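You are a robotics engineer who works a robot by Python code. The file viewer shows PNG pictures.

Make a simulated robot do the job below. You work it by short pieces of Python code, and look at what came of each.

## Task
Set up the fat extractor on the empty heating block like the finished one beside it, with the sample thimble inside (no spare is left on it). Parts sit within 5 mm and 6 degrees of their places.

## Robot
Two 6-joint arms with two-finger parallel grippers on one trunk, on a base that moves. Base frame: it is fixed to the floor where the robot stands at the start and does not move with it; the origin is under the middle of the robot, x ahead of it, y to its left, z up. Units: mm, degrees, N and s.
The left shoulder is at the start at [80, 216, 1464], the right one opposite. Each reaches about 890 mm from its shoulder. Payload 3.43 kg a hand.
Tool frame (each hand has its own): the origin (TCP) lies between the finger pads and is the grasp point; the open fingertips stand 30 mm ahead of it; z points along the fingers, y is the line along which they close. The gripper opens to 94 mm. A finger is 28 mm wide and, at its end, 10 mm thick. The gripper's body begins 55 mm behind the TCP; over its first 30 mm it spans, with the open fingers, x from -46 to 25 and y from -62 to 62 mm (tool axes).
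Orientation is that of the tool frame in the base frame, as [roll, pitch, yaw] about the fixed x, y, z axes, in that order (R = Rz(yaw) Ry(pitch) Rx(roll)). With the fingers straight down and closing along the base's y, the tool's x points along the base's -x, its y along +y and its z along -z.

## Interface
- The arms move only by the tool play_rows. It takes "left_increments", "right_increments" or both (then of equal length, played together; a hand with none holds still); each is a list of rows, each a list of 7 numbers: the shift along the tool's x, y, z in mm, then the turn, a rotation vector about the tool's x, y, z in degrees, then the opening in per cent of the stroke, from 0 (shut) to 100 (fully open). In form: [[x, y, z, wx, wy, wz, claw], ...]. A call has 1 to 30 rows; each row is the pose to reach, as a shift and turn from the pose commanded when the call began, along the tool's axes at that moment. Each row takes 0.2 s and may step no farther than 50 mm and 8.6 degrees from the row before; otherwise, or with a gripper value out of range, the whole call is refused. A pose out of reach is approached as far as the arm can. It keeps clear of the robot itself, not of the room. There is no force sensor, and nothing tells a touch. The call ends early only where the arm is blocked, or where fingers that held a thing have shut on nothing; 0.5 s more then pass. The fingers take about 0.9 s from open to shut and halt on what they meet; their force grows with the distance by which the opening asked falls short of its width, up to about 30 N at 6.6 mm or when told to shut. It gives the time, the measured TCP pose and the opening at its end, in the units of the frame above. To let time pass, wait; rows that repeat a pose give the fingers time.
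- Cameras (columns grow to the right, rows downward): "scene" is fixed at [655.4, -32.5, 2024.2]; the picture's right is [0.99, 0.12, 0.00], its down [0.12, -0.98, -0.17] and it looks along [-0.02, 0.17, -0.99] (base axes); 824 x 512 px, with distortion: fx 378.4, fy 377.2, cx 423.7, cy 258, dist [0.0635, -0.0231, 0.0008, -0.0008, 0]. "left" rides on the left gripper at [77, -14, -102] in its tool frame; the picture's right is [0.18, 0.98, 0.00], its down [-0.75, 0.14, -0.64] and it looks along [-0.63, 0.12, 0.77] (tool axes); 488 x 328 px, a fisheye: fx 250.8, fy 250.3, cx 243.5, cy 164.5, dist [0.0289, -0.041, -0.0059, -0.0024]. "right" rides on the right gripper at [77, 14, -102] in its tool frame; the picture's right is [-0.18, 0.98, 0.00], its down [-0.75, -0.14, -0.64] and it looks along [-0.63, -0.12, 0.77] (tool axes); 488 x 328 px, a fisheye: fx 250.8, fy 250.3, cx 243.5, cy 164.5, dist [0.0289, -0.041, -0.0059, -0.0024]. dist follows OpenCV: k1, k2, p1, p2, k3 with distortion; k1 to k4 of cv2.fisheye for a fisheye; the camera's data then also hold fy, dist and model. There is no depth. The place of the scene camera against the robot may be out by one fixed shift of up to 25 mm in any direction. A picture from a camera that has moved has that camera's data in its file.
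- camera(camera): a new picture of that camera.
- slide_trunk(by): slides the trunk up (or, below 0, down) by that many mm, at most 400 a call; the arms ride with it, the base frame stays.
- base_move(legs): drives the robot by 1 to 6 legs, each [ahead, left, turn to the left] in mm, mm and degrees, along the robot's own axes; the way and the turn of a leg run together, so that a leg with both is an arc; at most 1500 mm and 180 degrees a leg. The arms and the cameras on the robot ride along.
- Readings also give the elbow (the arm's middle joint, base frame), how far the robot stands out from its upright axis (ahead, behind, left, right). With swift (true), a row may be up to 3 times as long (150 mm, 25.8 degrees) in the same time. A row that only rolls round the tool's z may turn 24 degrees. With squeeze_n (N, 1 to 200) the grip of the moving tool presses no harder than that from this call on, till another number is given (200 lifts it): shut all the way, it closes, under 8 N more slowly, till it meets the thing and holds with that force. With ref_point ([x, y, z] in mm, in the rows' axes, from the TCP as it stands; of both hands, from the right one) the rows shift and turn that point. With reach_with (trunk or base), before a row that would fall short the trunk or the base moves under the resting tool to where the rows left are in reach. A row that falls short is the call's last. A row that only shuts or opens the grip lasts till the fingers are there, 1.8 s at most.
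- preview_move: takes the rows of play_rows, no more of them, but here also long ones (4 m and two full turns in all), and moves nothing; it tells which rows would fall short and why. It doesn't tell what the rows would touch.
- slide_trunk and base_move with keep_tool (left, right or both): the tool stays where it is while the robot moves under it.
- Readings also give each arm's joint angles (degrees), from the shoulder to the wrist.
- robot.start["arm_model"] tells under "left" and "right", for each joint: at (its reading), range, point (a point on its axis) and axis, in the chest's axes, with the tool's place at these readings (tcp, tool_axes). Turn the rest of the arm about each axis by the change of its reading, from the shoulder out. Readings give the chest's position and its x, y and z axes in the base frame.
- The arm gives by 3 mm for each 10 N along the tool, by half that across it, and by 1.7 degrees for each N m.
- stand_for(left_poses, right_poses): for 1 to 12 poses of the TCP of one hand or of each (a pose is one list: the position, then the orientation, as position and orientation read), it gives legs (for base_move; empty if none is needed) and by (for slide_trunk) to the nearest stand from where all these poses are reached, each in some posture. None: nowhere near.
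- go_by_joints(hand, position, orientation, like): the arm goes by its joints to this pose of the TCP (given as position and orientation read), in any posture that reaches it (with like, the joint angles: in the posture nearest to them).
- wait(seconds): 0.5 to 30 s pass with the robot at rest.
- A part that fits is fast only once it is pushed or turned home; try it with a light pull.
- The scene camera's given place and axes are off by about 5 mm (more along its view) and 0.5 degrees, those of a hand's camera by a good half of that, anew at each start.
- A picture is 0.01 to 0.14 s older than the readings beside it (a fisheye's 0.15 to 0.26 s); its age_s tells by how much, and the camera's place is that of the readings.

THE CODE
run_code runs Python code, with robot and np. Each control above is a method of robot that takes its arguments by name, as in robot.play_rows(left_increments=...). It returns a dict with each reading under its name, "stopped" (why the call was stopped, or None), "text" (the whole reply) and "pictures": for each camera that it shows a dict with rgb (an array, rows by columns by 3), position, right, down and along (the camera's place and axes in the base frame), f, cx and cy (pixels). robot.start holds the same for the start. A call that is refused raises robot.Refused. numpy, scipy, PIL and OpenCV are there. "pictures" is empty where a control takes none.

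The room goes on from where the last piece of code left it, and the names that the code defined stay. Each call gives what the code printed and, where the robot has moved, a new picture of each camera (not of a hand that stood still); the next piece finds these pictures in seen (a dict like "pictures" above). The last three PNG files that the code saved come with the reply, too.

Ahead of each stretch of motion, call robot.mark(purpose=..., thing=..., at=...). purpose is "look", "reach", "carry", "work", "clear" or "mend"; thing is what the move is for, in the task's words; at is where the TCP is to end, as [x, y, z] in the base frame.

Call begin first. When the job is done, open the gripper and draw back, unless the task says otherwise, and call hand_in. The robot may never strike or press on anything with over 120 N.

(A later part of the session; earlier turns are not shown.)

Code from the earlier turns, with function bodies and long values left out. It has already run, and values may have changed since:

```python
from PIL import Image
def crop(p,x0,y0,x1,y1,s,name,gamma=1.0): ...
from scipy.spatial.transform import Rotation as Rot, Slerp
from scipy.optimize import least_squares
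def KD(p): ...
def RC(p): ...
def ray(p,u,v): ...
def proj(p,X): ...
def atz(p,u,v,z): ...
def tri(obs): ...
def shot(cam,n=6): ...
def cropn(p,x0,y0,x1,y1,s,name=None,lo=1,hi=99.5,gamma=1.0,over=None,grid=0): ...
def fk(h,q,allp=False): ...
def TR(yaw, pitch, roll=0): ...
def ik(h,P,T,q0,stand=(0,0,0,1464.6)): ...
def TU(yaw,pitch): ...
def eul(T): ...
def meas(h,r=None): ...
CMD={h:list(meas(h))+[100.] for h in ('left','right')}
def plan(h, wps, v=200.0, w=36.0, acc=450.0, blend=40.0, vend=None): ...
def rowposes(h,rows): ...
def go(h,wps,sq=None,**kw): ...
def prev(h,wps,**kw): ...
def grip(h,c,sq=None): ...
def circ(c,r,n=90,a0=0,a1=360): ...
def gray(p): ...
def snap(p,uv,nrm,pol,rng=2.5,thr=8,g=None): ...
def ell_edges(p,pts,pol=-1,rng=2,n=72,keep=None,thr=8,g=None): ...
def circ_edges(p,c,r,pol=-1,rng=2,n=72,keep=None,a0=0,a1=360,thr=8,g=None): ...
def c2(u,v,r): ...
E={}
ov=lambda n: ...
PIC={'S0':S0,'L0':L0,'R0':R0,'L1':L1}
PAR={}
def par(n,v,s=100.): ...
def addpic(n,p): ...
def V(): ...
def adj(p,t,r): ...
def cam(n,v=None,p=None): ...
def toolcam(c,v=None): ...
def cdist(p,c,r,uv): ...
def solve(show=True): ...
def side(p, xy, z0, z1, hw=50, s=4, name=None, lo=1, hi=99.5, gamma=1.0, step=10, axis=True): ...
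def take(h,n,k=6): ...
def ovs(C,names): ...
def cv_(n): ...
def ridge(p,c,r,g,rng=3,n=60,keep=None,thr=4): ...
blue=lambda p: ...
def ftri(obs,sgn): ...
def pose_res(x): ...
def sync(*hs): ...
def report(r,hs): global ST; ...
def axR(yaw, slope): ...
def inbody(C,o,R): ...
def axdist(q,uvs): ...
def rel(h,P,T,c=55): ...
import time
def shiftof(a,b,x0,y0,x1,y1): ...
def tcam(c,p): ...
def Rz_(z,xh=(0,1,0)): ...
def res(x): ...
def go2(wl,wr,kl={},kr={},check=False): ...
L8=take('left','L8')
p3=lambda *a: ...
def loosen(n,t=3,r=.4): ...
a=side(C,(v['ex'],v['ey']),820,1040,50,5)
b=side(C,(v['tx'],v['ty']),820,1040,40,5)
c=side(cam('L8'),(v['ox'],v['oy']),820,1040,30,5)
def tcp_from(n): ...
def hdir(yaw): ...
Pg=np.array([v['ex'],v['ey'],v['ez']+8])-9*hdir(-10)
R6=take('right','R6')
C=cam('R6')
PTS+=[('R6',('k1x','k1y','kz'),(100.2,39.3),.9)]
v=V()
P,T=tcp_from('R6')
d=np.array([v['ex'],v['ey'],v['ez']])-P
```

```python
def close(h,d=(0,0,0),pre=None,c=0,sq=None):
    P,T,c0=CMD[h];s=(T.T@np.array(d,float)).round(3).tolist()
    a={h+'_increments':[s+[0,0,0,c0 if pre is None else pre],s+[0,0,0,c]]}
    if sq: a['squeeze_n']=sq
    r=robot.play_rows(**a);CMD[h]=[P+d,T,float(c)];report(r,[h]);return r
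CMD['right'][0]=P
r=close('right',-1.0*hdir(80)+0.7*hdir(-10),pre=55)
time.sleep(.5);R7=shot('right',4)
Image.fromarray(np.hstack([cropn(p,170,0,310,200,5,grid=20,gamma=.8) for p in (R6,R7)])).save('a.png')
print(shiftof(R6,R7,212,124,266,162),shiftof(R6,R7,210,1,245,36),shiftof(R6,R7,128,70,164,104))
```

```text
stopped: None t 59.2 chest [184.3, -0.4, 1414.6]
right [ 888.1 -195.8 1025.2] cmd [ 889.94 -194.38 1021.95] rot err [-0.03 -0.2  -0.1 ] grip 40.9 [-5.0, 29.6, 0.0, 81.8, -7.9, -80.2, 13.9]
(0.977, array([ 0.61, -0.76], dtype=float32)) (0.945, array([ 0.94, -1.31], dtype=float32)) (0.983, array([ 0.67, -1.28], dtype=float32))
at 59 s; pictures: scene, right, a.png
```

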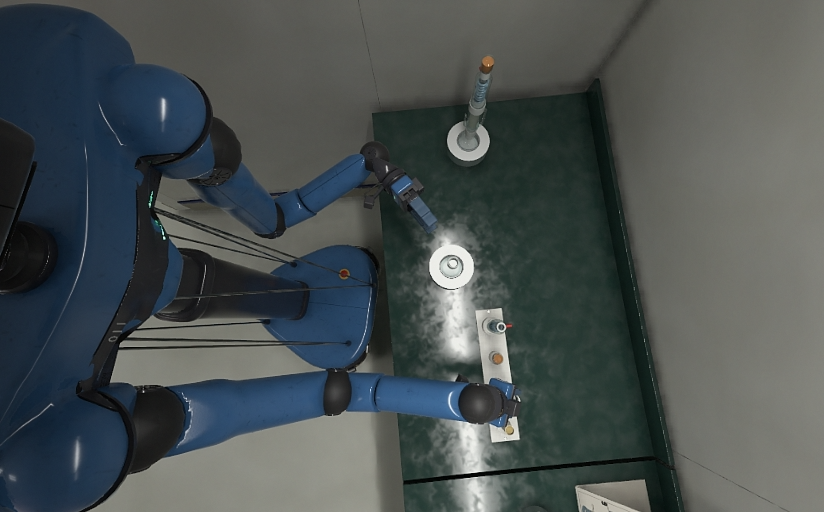

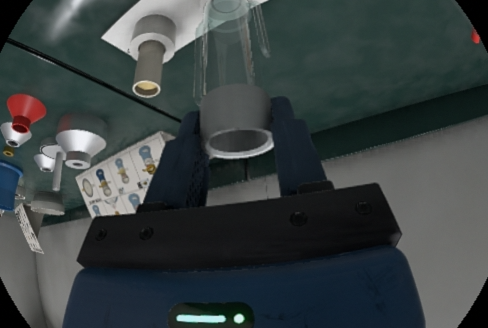

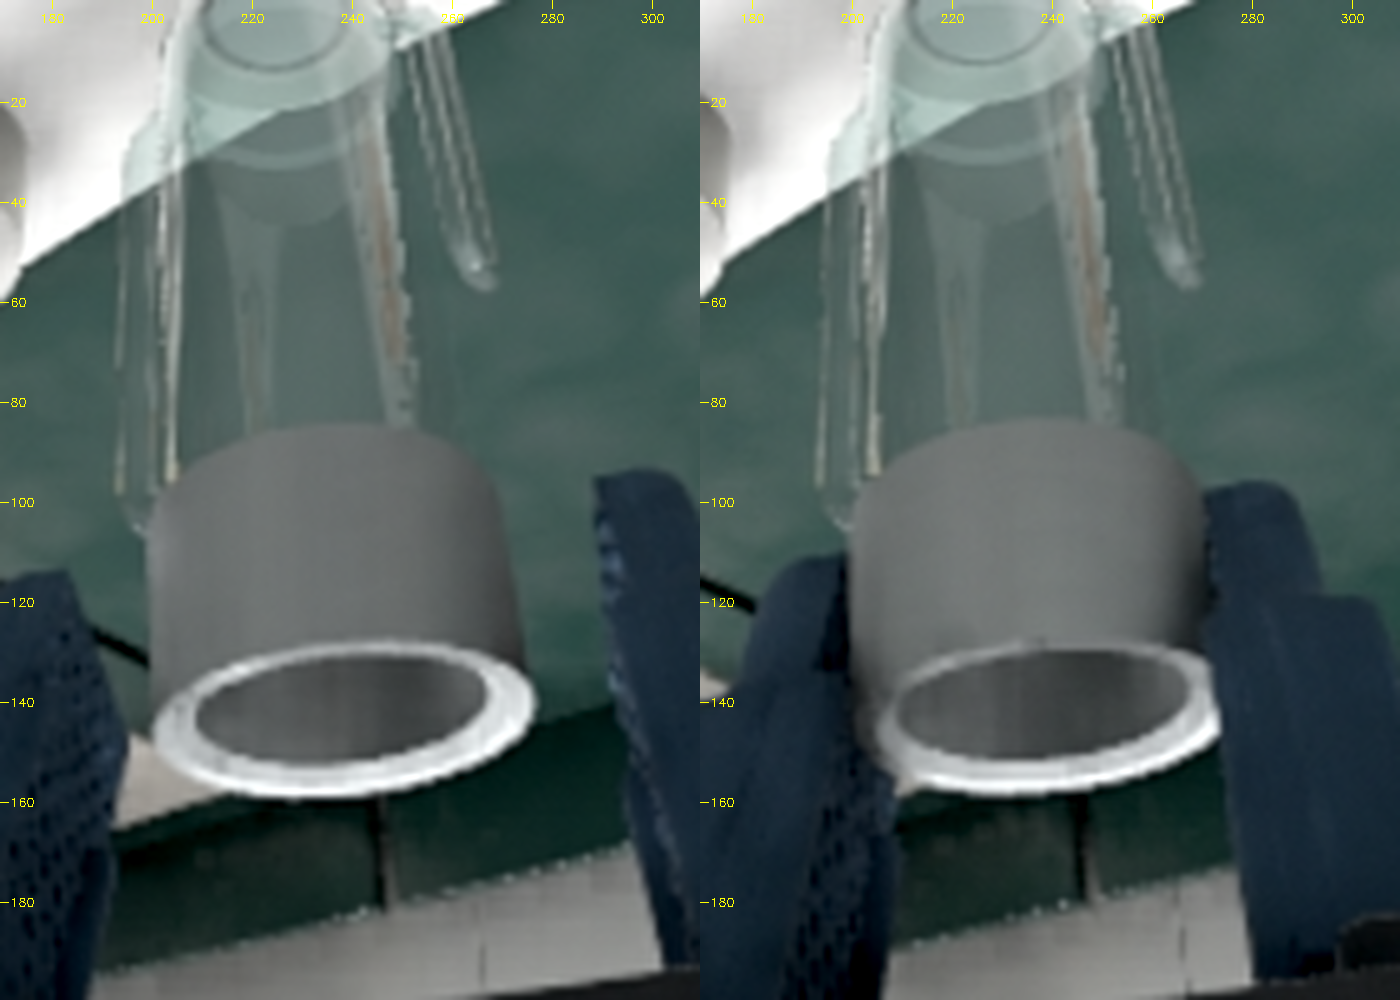

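```python
robot.mark(purpose='carry',thing='extractor body',at=[723,131,1114])
P0=CMD['right'][0].copy()
r=go('right',[(P0+[0,0,16],None,None)],v=60,acc=150)
R8=shot('right',3);s=shiftof(R7,R8,212,124,266,162);s2=shiftof(R7,R8,205,78,268,100);print(s,s2)
if not r['bad'] and abs(r['right_grip_width']-40.9)<.5 and np.abs(s[1]).max()<1:
    W=[(P0+[0,0,75],None,None),((800,-110,1150),TU(30,58),None),((756,64,1156),TU(80,58),None)]
    rows,_=plan('right',W,v=150,acc=250,blend=[35,80]);t=robot.preview_move(right_increments=rows.tolist())['text'];print(t)
    if 'every row' in t:
        r=go('right',W,v=150,acc=250,blend=[35,80])
        R9=take('right','R9');L9=shot('left');S7=shot('scene',4)
        cropn(R9,120,0,420,200,5,'a.png',gamma=.8,grid=20,over=ovs(cam('R9'),['blk','fl2','blk2']))
        cropn(L9,180,0,480,190,5,'b.png',gamma=.8,grid=20)
```

```text
4 rows
stopped: None t 60.3 chest [184.3, -2.4, 1413.5]
right [ 890.  -196.3 1041.1] cmd [ 889.94 -194.38 1037.95] rot err [ 0.07 -0.11 -0.15] grip 40.9 [-4.9, 30.5, 0.0, 83.6, -7.7, -82.9, 13.4]
(0.992, array([ 0.29, -0.09], dtype=float32)) (0.966, array([ 0.58, -0.29], dtype=float32))
every row is in reach
17 rows
stopped: None t 64.0 chest [184.2, -2.2, 1413.5]
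right [ 755.    63.8 1158. ] cmd [ 756.   64. 1156.] rot err [ 0.1  -0.02  0.3 ] grip 40.9 [-20.6, 36.5, 0.0, 96.2, 29.9, -112.3, -43.5]
at 64 s; pictures: scene, right, a.png, b.png
```

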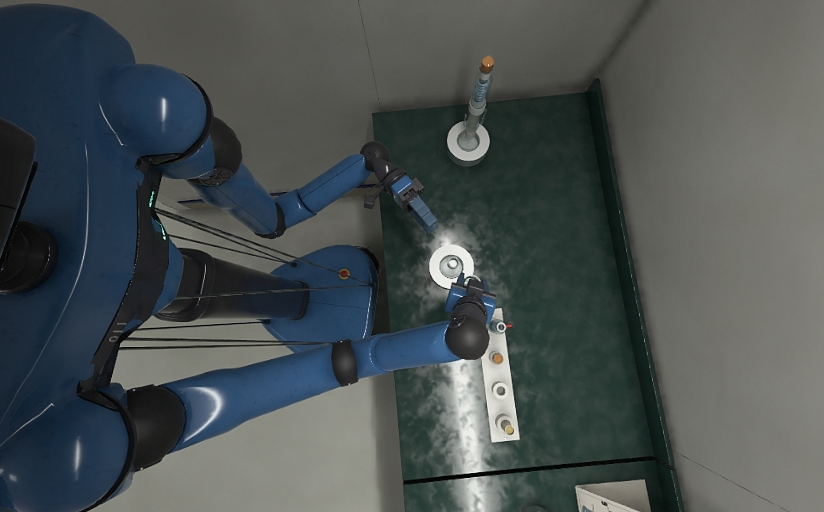

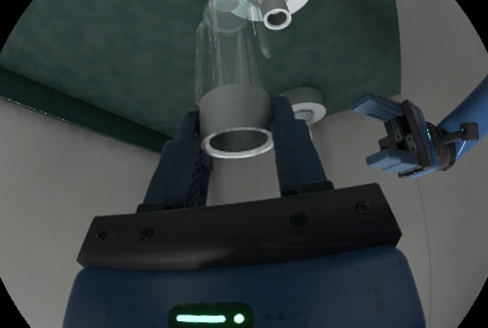

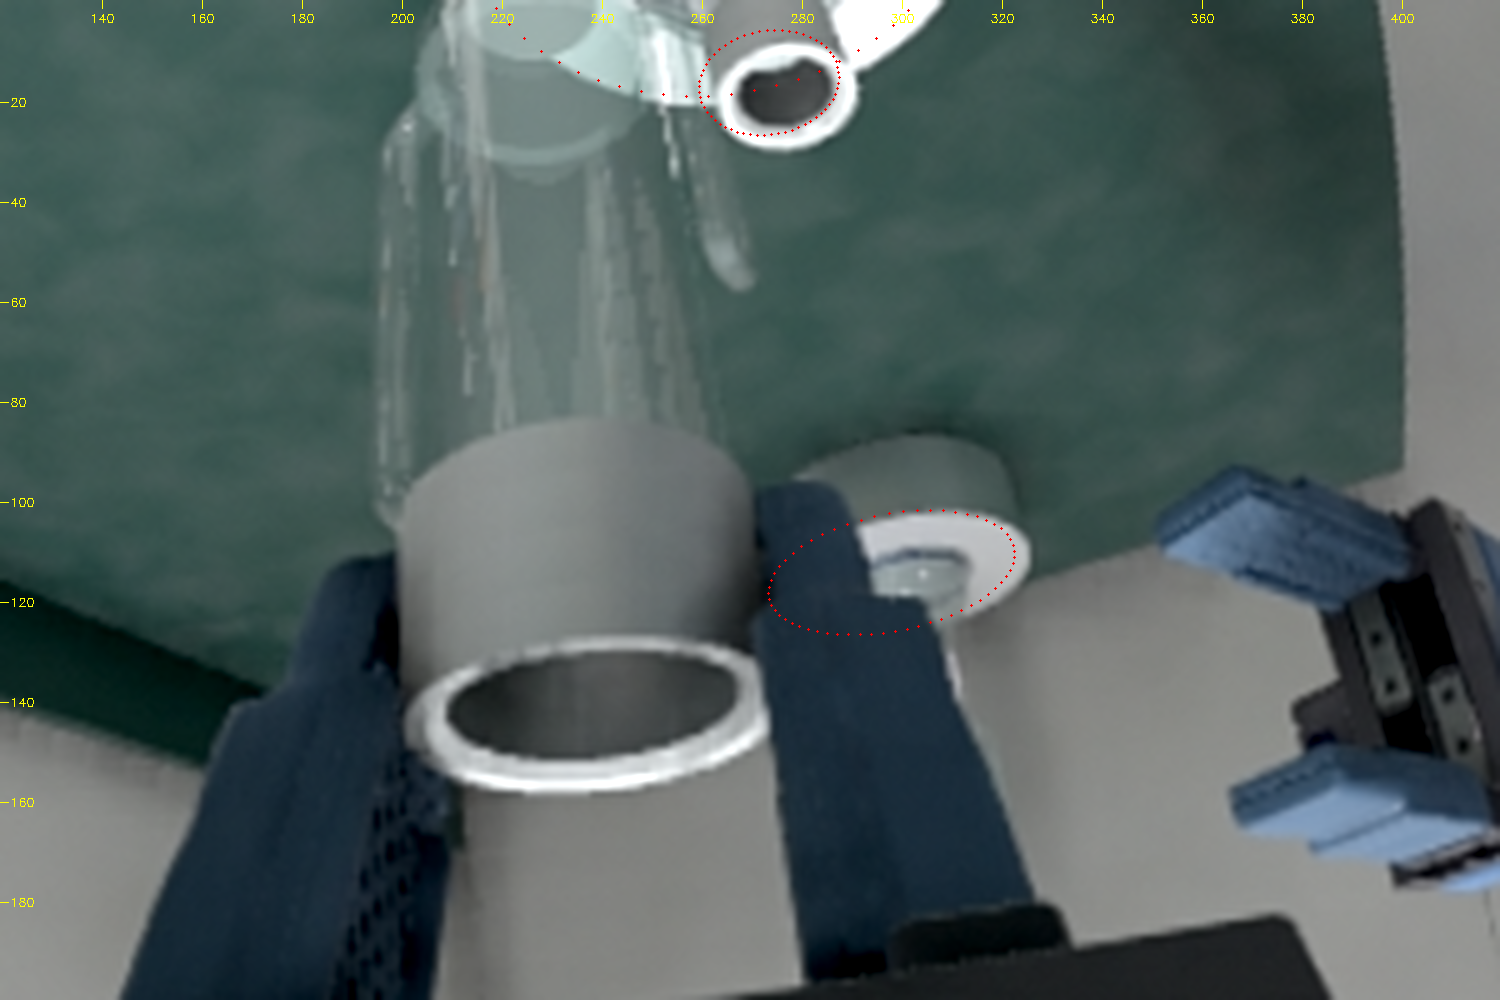

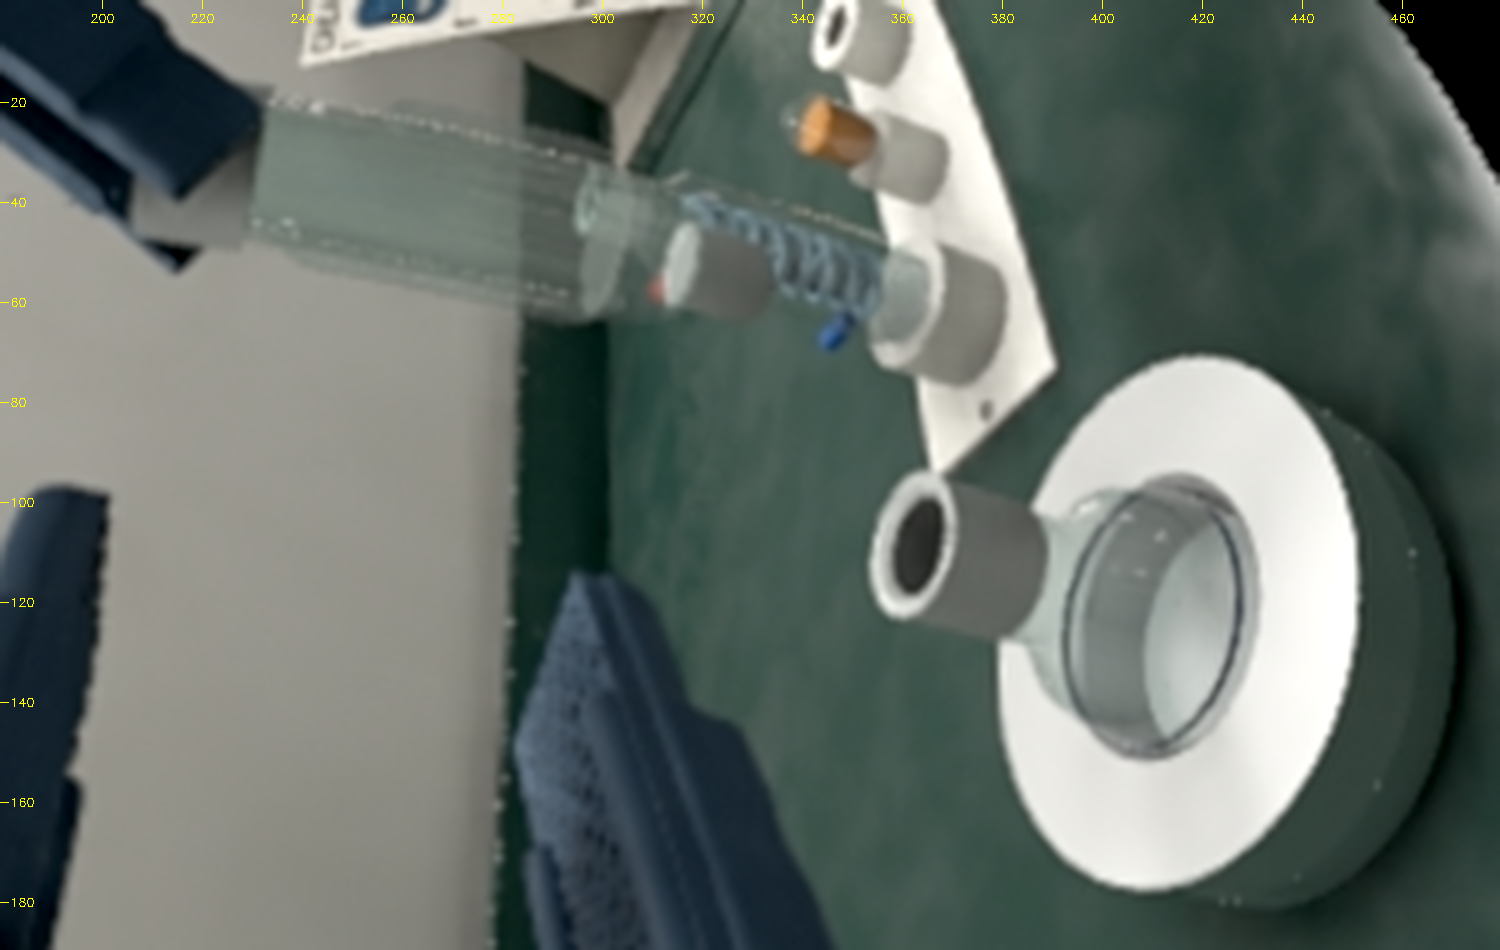

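```python
loosen('R9',2.5,.5)
p5=lambda x0,y0,*a:np.array(a)/5+[x0-.5,y0-.5]
E['R9','fl2']=ell_edges(R9,p5(120,0,(718,103),(740,58),(795,42),(858,88),(835,133),(780,151)),keep=lambda u,v:not(u>286 and v<15) and not (u<267 and v<21))
E['R9','blk2']=ell_edges(R9,p5(120,0,(860,525),(940,509),(1005,521),(1032,553),(1010,595),(960,621),(785,595),(860,634)),keep=lambda u,v:u>293 and not(u<312 and v>115),rng=1.5)
g=p5(120,0,(560,60),(600,83),(640,97),(695,104),(870,66),(895,48),(920,25),(938,6))
E['R9','blk']=snap(R9,g,np.array([(-.55,.83),(-.4,.9),(-.25,.97),(0,1),(.5,.86),(.6,.8),(.7,.7),(.75,.66)]),-1,1.5,5)
E['S0','fl2']=circ_edges(cam('S0',p=S7),*cv_('fl2'),rng=1.0,thr=6)
solve();v=V();print(np.array([PAR[f'R9{k}{i}'][0] for k in 'tr' for i in range(3)]))
cropn(S7,432,245,472,285,20,'a.png',grid=5,gamma=2,over=[(E['S0','fl2'],(255,0,0))])
cropn(R9,195,0,305,60,12,'b.png',grid=5,gamma=1,over=ovs(cam('R9'),['blk','fl2']))
cropn(L9,195,5,345,75,10,'c.png',grid=5,gamma=.8)
```

```text
S0 blk 53 0.09 0.15 | S0 hole 39 0.0 0.22 | S0 blk2 56 0.0 0.11 | S0 fl 72 0.1 0.1 | S0 ext 67 -0.05 0.11 | S0 con 72 -0.02 0.07 | R0 blk 72 0.04 0.14 | L1 blk 48 -0.03 0.12 | L1 blk2 58 0.03 0.11 | L1 fl 72 0.12 0.15 | L2 fl 70 -0.03 0.34 | L2 blk 26 -0.03 0.12 | L2 blk2 56 -0.03 0.1 | L1 ring 24 -0.06 0.05 | L2 ring 26 0.03 0.07 | L3 blk 62 -0.02 0.1 | L3 blk2 57 -0.03 0.09 | R2 blk 26 -0.04 0.08 | L8 blk 65 -0.01 0.1 | L8 fl2 72 0.06 0.2 | R5 ext 72 0.04 0.14 | R5 con 72 0.01 0.09 | R5 th 72 0.09 0.18 | R5 or 67 -0.01 0.14 | R6 ext 72 0.01 0.25 | R6 th 72 -0.03 0.15 | R9 fl2 55 -0.06 0.12 | R9 blk2 35 -0.05 0.15 | R9 blk 8 0.04 0.09 | S0 fl2 46 -0.11 0.3 | S0 k1x [0.06 0.15] | L0 k1x [0.47 0.15] | L1 k1x [ 0.06 -0.08] | L0 ex [-0.16 -0.28] | S0 tx [-0.18  0.11] | L0 tx [-0.45  0.91] | L2 k1x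 [-0.1 -0.6] | L2 cx [-0.09  0.46] | R5 k1x [0.07 0.02] | L8 cx [ 0.02 -0.09] | S0 ox [0.06 0.26] | S0 k2x [-0.27 -0.04] | L8 k2x [-0.39  0.17] | L3 k2x [-0.14 -0.03] | L5 cx [-0.02 -0.03] | L6 cx [ 0.01 -0.11] | R6 k1x [-0.22 -0.15] | L tips [ 0.52 -0.25 -0.57 -0.16 -0.39  0.12] | R tips [-0.13  0.63  0.   -0.14  0.4  -0.11] | 
St0=7.89, Sr0=-0.40, St1=-5.98, Sr1=0.05, St2=17.96, Sr2=0.61, Sb=0.13, Lt0=-2.15, Lr0=-0.08, Lt1=0.09, Lr1=0.30, Lt2=-1.91, Lr2=0.01, Lb=0.22, Rt0=3.02, Rr0=-0.10, Rt1=0.11, Rr1=0.02, Rt2=1.97, Rr2=0.12, Rb=0.24, bx=724.1±0.9, by=140.8±0.5, bz=896.5±0.8, br=65.8±0.2, hr=36.0±0.3, mx=736.4±1.3, my=541.1±1.1, fx=580.9±0.9, fy=251.5±0.5, fz=950.5±0.8, fr=16.0±0.1, fri=12.0±100.0, ex=899.6±1.3, ey=-195.9±1.1, ez=1013.4±0.9, er=21.0±0.2, cx=861.6±1.0, cy=-19.5±0.8, cz=1010.2±0.8, cr=11.9±0.1, k1x=889.9±1.6, k1y=-342.0±1.8, kz=849.6±1.4, tx=917.2±1.7, ty=-283.3±1.6, tz=931.8±1.5, fw=13.0±0.3, ft=29.4±0.6, gz=878.0±0.9, gr=32.0±0.2, f2z=972.5±0.8, tr=12.6±0.2, f2x=724.3±0.9, f2y=142.5±0.5, ox=879.2±1.5, oy=-107.7±0.9, oz=909.0±1.6, orr=12.1±0.2, k2x=812.5±1.6, k2y=20.8±1.1
[-1.51 -1.36 -3.89 -0.13 -0.53 -0.06]
at 64 s; pictures: a.png, b.png, c.png
```

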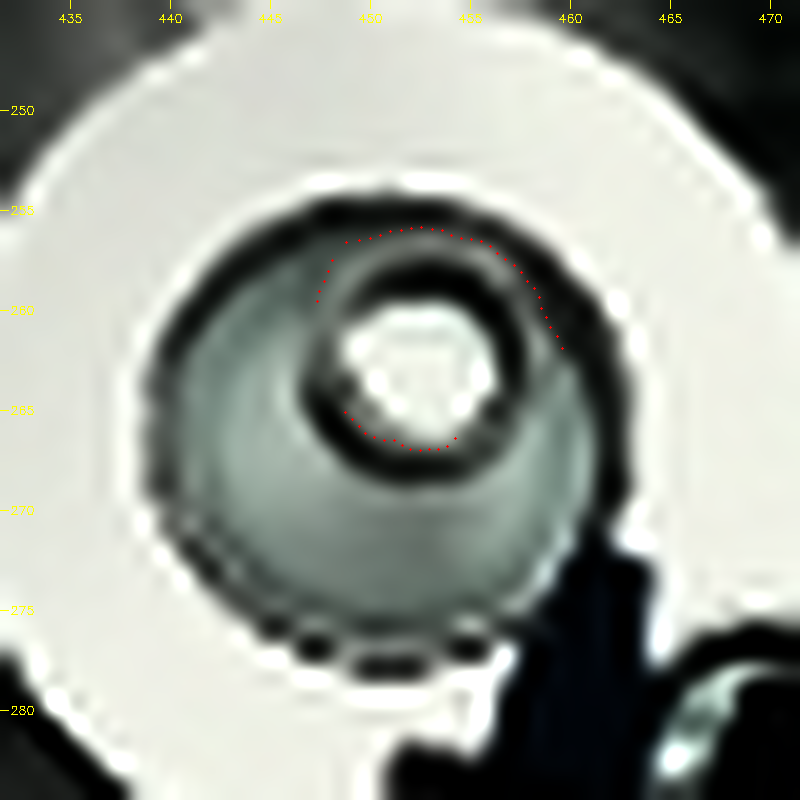

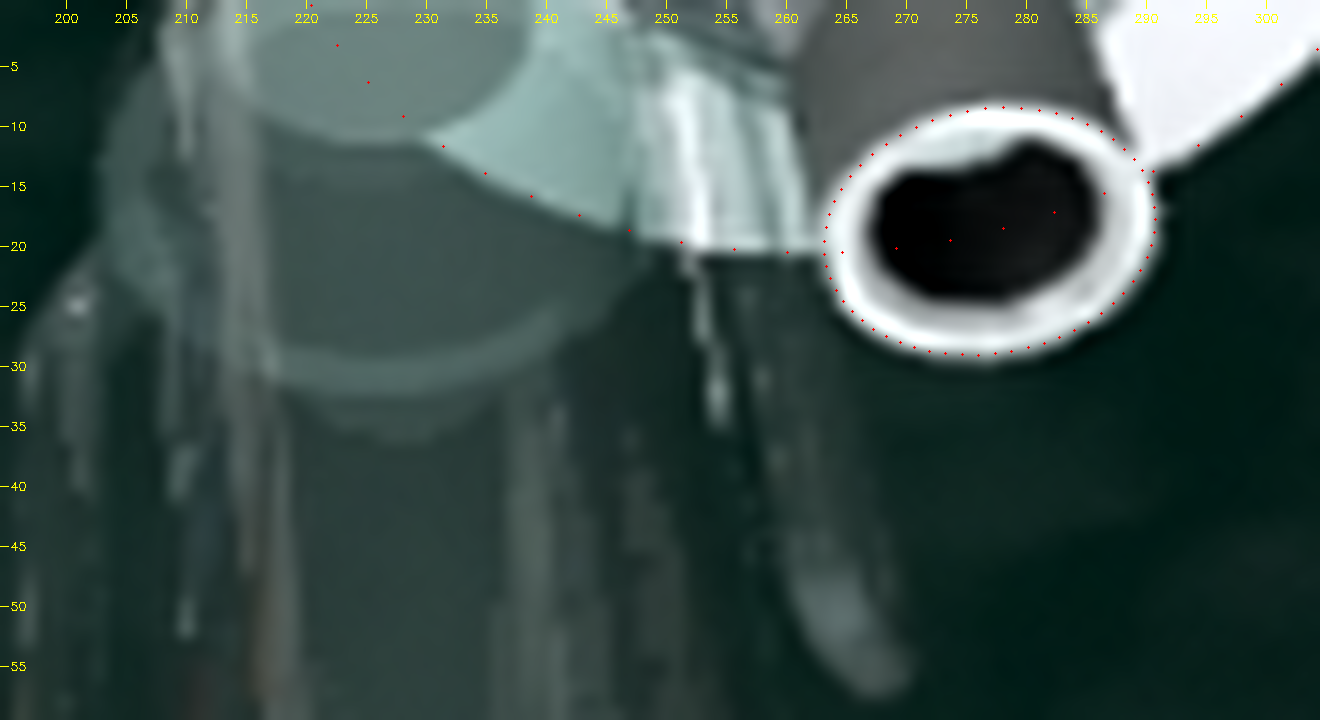

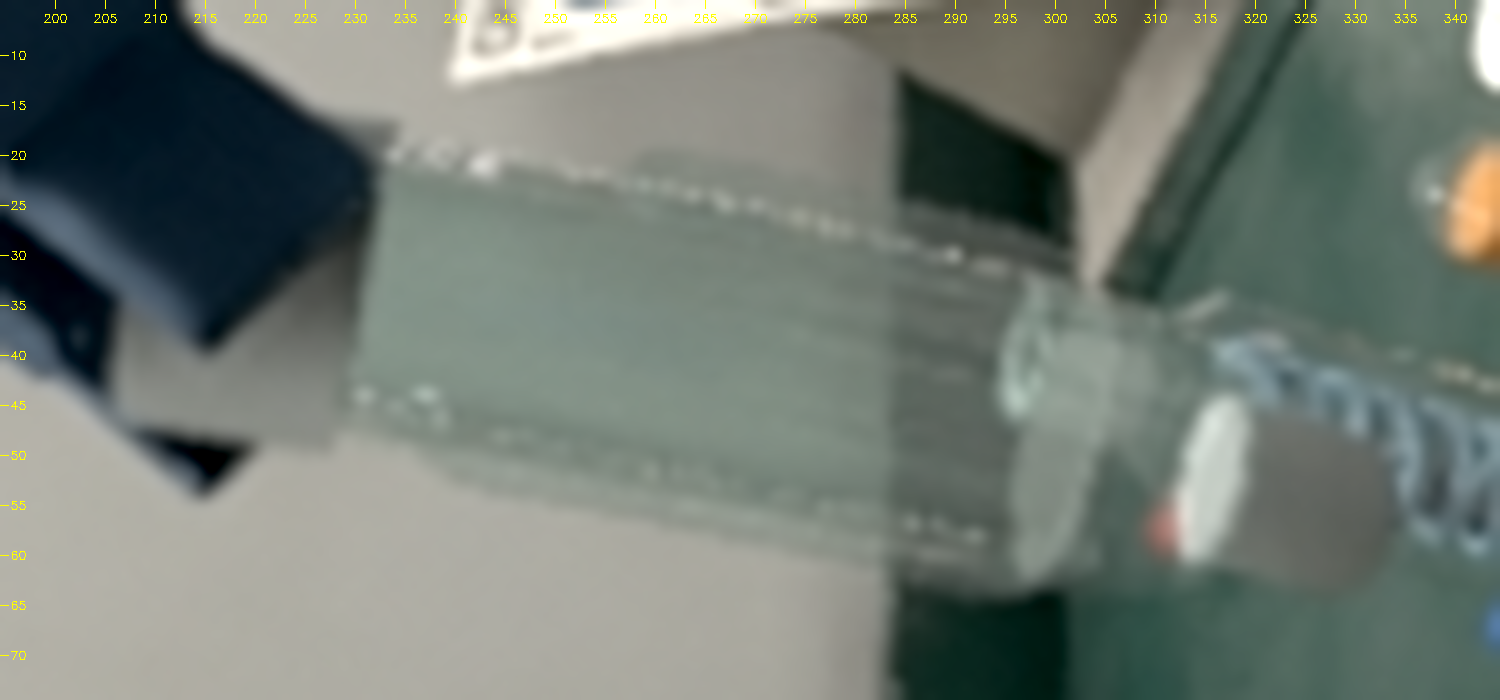

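```python
del E['S0','fl2'];PTS.append(('S0',('f2x','f2y','f2z'),(452.9,261.7),.3));solve(False);v=V();print(v['f2x'],v['f2y'],v['f2z'],v['bx'],v['by'],v['bz'])
def refit(C,circs,pts=(),st=2.,sr=.2):
    def f(x):
        q=adj(C,x[:3],x[3:]);R=[x[:3]/st,x[3:]/sr]
        for c,r_,uv in circs: R.append((cdist(q,c,r_,uv)-.22)/(.25*np.sqrt(max(1,len(uv)/8))))
        for X,uv,s in pts: R.append((proj(q,X)[0]-uv)/s)
        return np.concatenate(R)
    r_=least_squares(f,np.zeros(6),loss='soft_l1');print('refit',r_.x,r_.fun[6:].std().round(2));return adj(C,r_.x[:3],r_.x[3:])
def leftcam(p):
    C={**cam('L8'),'rgb':p['rgb']};v=V()
    e=circ_edges(C,*cv_('blk'),rng=3,keep=lambda u,v:not(u<391 and 97<v<132))
    _,s=shiftof(L8,p,372,62,398,88);_,s2=shiftof(L8,p,284,62,298,110) if False else (0,0)
    return refit(C,[(*cv_('blk'),e)],st=1.,sr=.2)
CL=leftcam(L9);CR=cam('R9')
eR=np.array([(262,108),(300,130),(360,143),(420,140),(470,120),(510,85),(531,40),(530,5)])/12+[194.5,-.5]
eL=ell_edges(L9,np.array([(1230,394),(1250,430),(1240,505),(1195,563),(1177,520),(1190,445)])/10+[194.5,4.5],rng=1)
rr=least_squares(lambda x:np.r_[cdist(CR,x[:3],x[3],eR),(cdist(CL,x[:3],x[3],eL)-.2)*.3],[758,74,1014,11]);sp=rr.x;print('spigot top',sp,rr.fun.std())
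eT=ell_edges(R9,np.array([(404,730),(450,675),(620,635),(740,655),(788,700),(720,767),(560,795),(450,775)])/5+[119.5,-.5],thr=5,keep=lambda u,v:206<u<271)
rr=least_squares(lambda x:np.r_[(cdist(CR,x,v['er'],eT)-.22)*.3,proj(CL,x-[0,0,27])[0]-[231,33]],[758,74,1148]);tp=rr.x;print('top',tp,rr.fun.std(),rr.fun[-2:])
P,T=tcp_from('R9');print(P,P+10*hdir(80)-[0,0,8.7],np.degrees(Rot.from_matrix(T@CMD['right'][1].T).as_rotvec()))
side(CL,sp[:2],960,1170,45,5,'a.png')
```

```text
724.3145617605248 142.1802568878222 972.5042893257844 724.1361743895761 140.68042225894163 896.4494481465954
refit [-0.54  0.17  0.04 -0.03 -0.19  0.03] 0.13
spigot top [ 758.81   68.13 1016.6    10.85] 0.09898733112859259
top [ 759.34   67.16 1149.18] 0.19284363177982938 [-1.17  0.33]
[ 757.02   57.96 1157.79] [ 758.75   67.8  1149.09] [ 0.05 -0.24 -0.29]
cam [ 506.39  241.15 1118.47] dist 306.0 right [-0.57 -0.82]
at 64 s; pictures: a.png
```

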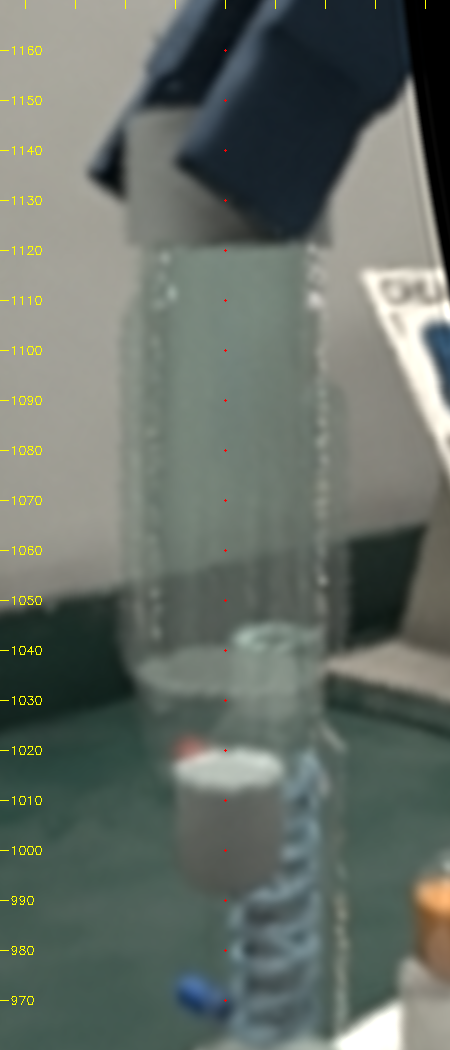

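```python
CMD['right'][0]=P.copy()
AX=np.array([v['f2x'],v['f2y']])
d=np.r_[AX-sp[:2],-15.]
r=go('right',[(P+[d[0],d[1],-2],None,None),(P+d,None,None)],v=90,acc=200,blend=12)
L10=shot('left');R10=shot('right');S8=shot('scene',3)
def leftcam(p,keep=None):
    C={**cam('L8'),'rgb':p['rgb']}
    e=circ_edges(C,*cv_('blk'),rng=3,keep=keep or (lambda u,v:not(u<391 and 97<v<132)))
    return refit(C,[(*cv_('blk'),e)],st=1.,sr=.2)
CL=leftcam(L10)
side(CL,AX,930,1150,45,5,'a.png')
cropn(L10,325,80,395,140,14,'b.png',grid=5,gamma=.8,over=ovs(CL,['fl2'])+[(proj(CL,circ((*AX,1001.6),10.85)),(0,0,255))])
cropn(R10,120,0,420,200,4,'c.png',gamma=.8,grid=20)
```

```text
8 rows
stopped: None t 66.2 chest [184.2, -2.2, 1413.5]
right [ 720.4  135.3 1143.7] cmd [ 722.53  132.01 1142.79] rot err [ 0.08 -0.1   0.05] grip 40.9 [-29.8, 35.0, 0.0, 95.6, 25.5, -107.2, -38.0]
refit [-0.6   0.03  0.   -0.   -0.2   0.02] 0.13
cam [ 506.35  241.04 1118.55] dist 239.3 right [-0.41 -0.91]
at 66 s; pictures: scene, right, a.png, b.png, c.png
```

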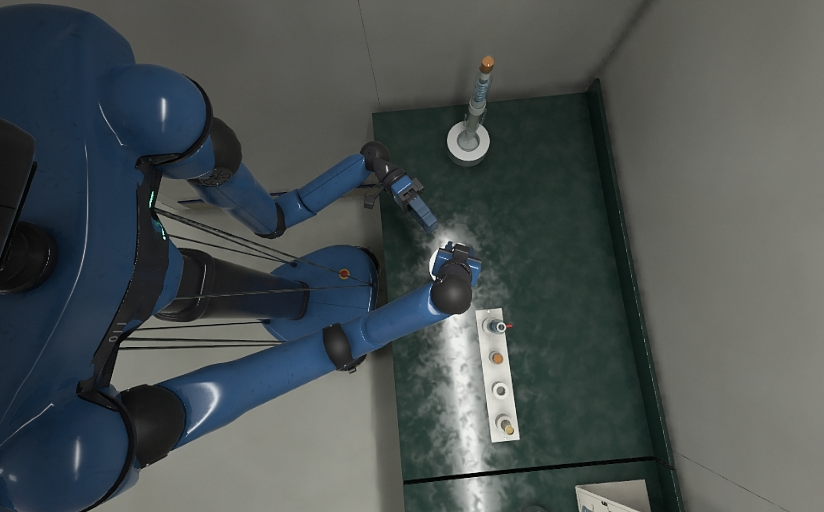

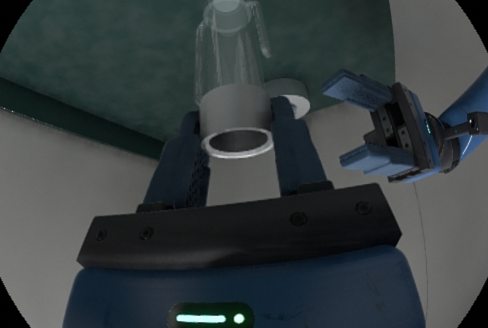

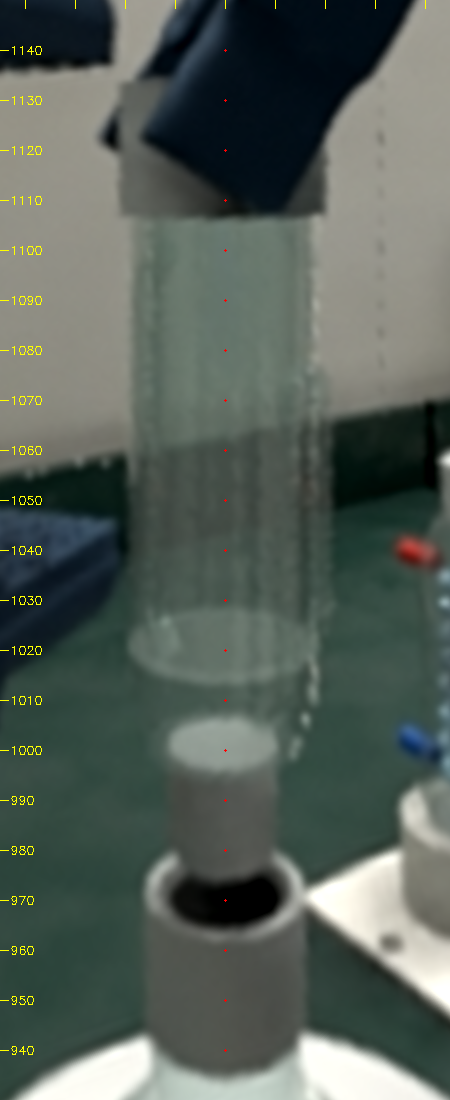

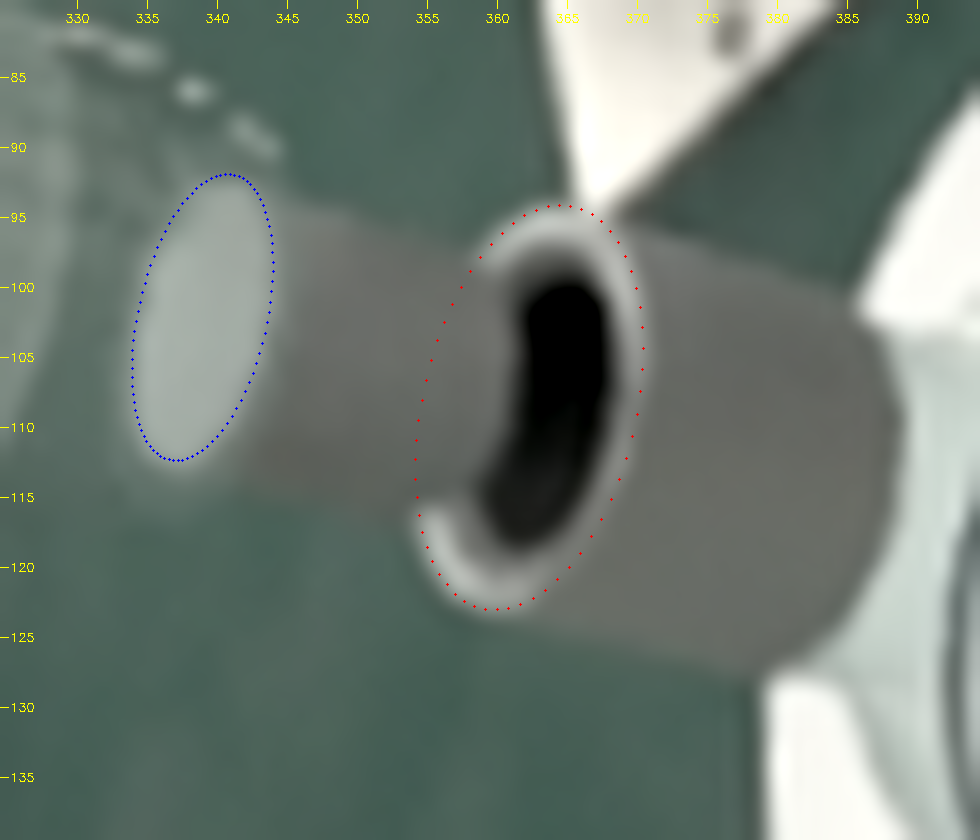

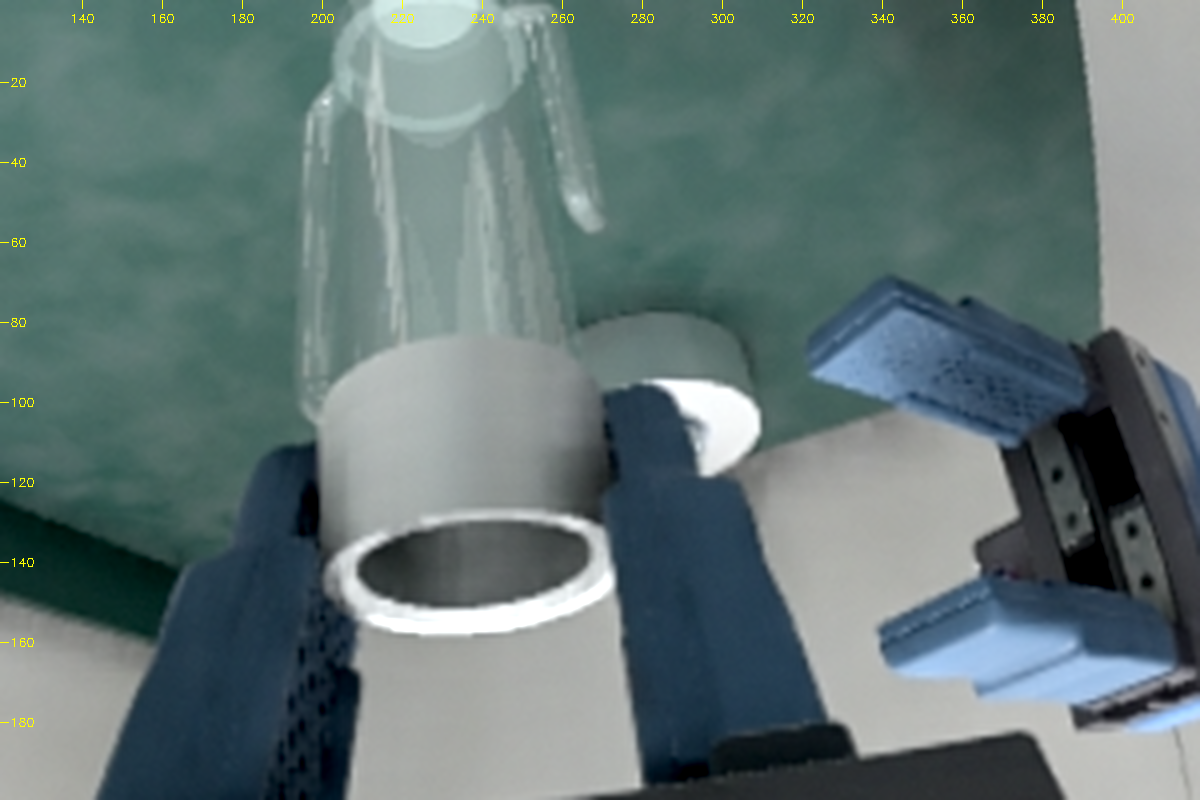

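```python
r=go('right',[(CMD['right'][0]+[-.15,-.35,-29.8],None,None)],v=30,acc=80)
L11=shot('left');R11=shot('right');CL=leftcam(L11)
print(shiftof(R10,R11,212,124,266,162))
a=side(CL,AX,880,1140,45,4);b=side(cam('L2'),(v['mx'],v['my']),880,1140,45,4);c=side(cam('L1'),(v['mx'],v['my']),880,1140,45,4)
Image.fromarray(np.hstack([a,b,c])).save('a.png')
```

```text
7 rows
stopped: None t 67.8 chest [184.2, -2.4, 1413.5]
right [ 721.3  136.  1114.9] cmd [ 722.38  131.66 1112.99] rot err [0.  0.  0.1] grip 40.9 [-29.7, 32.8, 0.0, 93.8, 25.0, -103.6, -39.8]
refit [-0.57  0.11 -0.09 -0.01 -0.2   0.02] 0.12
(0.998, array([ 0.05, -0.04], dtype=float32))
cam [ 506.26  241.12 1118.53] dist 239.5 right [-0.41 -0.91]
cam [464.16 246.07 993.71] dist 401.5 right [ 0.73 -0.68]
cam [ 393.37  243.18 1077.89] dist 454.4 right [ 0.66 -0.76]
at 68 s; pictures: scene, right, a.png
```

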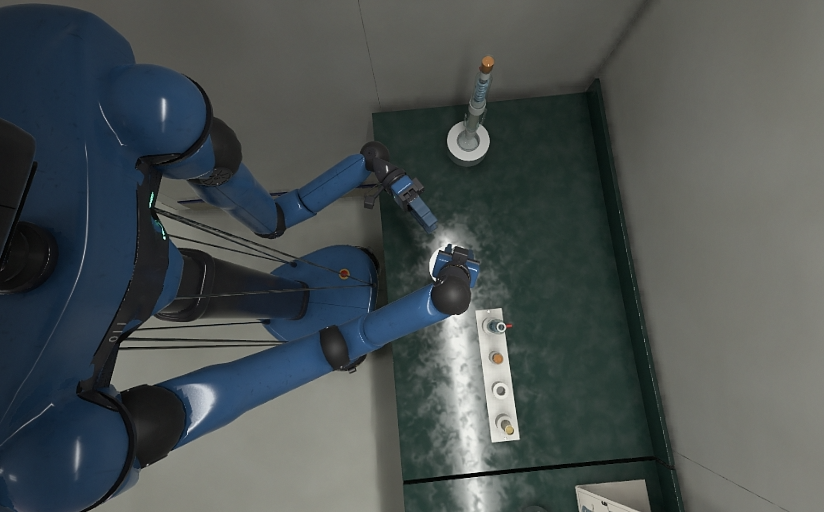

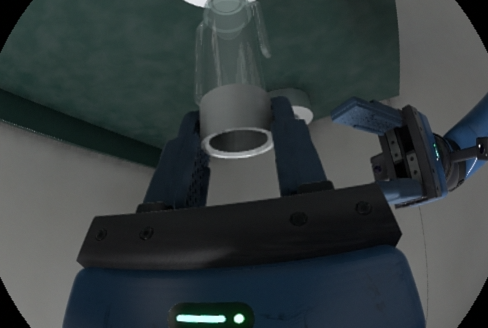

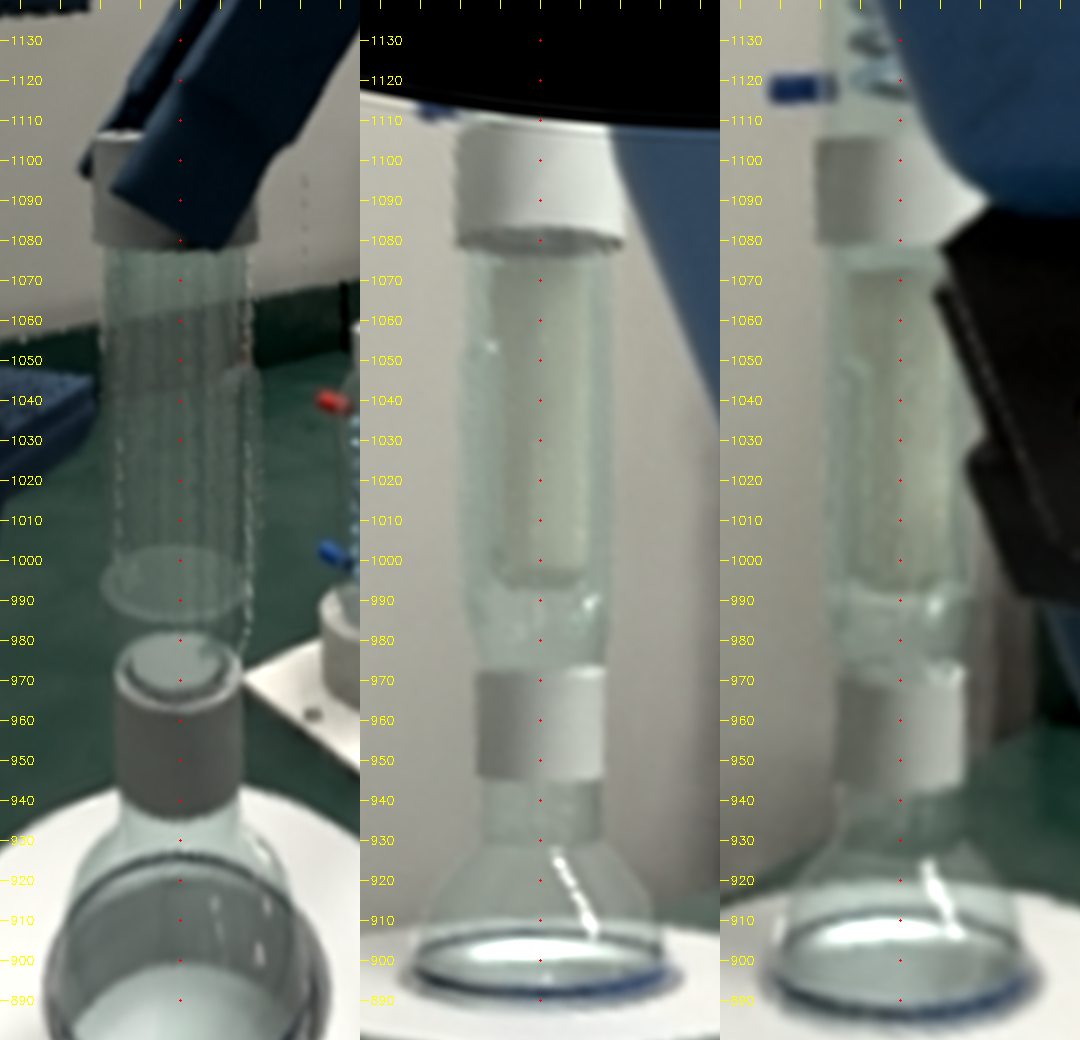

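```python
def release(h,c,up=0.):
    P,T,c0=CMD[h];s=(T.T@np.array([0,0,up])).round(3).tolist()
    rows=([s+[0,0,0,c0]] if up else [])+[s+[0,0,0,c]]
    r=robot.play_rows(**{h+'_increments':rows});CMD[h]=[P+[0,0,up],T,float(c)];report(r,[h]);return r
def gochk(h,W,**kw):
    sq=kw.pop('sq',None);rows,_=plan(h,W,**kw);t=robot.preview_move(**{h+'_increments':rows.tolist()})['text']
    if 'every row' in t: return go(h,W,sq=sq,**kw)
    raise RuntimeError(t)
robot.mark(purpose='clear',thing='extractor body',at=[718,85,1160])
r=release('right',66)
R12=shot('right',4)
if r['right_grip_width']>56:
    P,T,_=CMD['right']
    Pt=np.array([v['tx'],v['ty'],v['tz']+17])-10*hdir(25)
    robot.mark(purpose='reach',thing='sample thimble',at=Pt.round(1).tolist())
    r=gochk('right',[(P-50*hdir(80)+[0,0,35],None,None),((775,-130,1100),TU(55,54),None),(Pt-45*hdir(25)+[0,0,35],TU(25,50),52)],v=210,acc=350,blend=[35,90])
    R13=take('right','R13');L12=shot('left');S9=shot('scene',6);loosen('R13',2.5,.4)
    cropn(R13,0,0,488,328,3,'a.png',gamma=.8,grid=20,over=ovs(cam('R13'),['th','or','con']))
    CL=leftcam(L12);side(CL,AX,880,1140,45,4,'b.png')
    cropn(S9,432,235,472,285,16,'c.png',grid=5,gamma=2,over=[(proj(cam('S0'),circ((*AX,1106),21)),(255,0,0))])
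```

```text
stopped: None t 68.6 chest [184.1, -2.3, 1413.5]
right [ 721.   136.2 1114.5] cmd [ 722.38  131.66 1112.99] rot err [0.01 0.08 0.15] grip 62.1 [-29.7, 32.8, 0.0, 93.8, 25.0, -103.6, -39.8]
16 rows
stopped: None t 72.3 chest [184.1, -2.4, 1413.5]
right [ 866.3 -302.3  988.8] cmd [ 867.56 -306.81  983.67] rot err [ 0.04 -0.09  0.1 ] grip 49.1 [15.7, 25.0, 0.0, 79.4, 26.2, -73.8, -41.7]
refit [-0.57 -0.02  0.05  0.   -0.19  0.02] 0.13
cam [ 506.4   240.97 1118.53] dist 239.3 right [-0.41 -0.91]
at 72 s; pictures: scene, right, a.png, b.png, c.png
```

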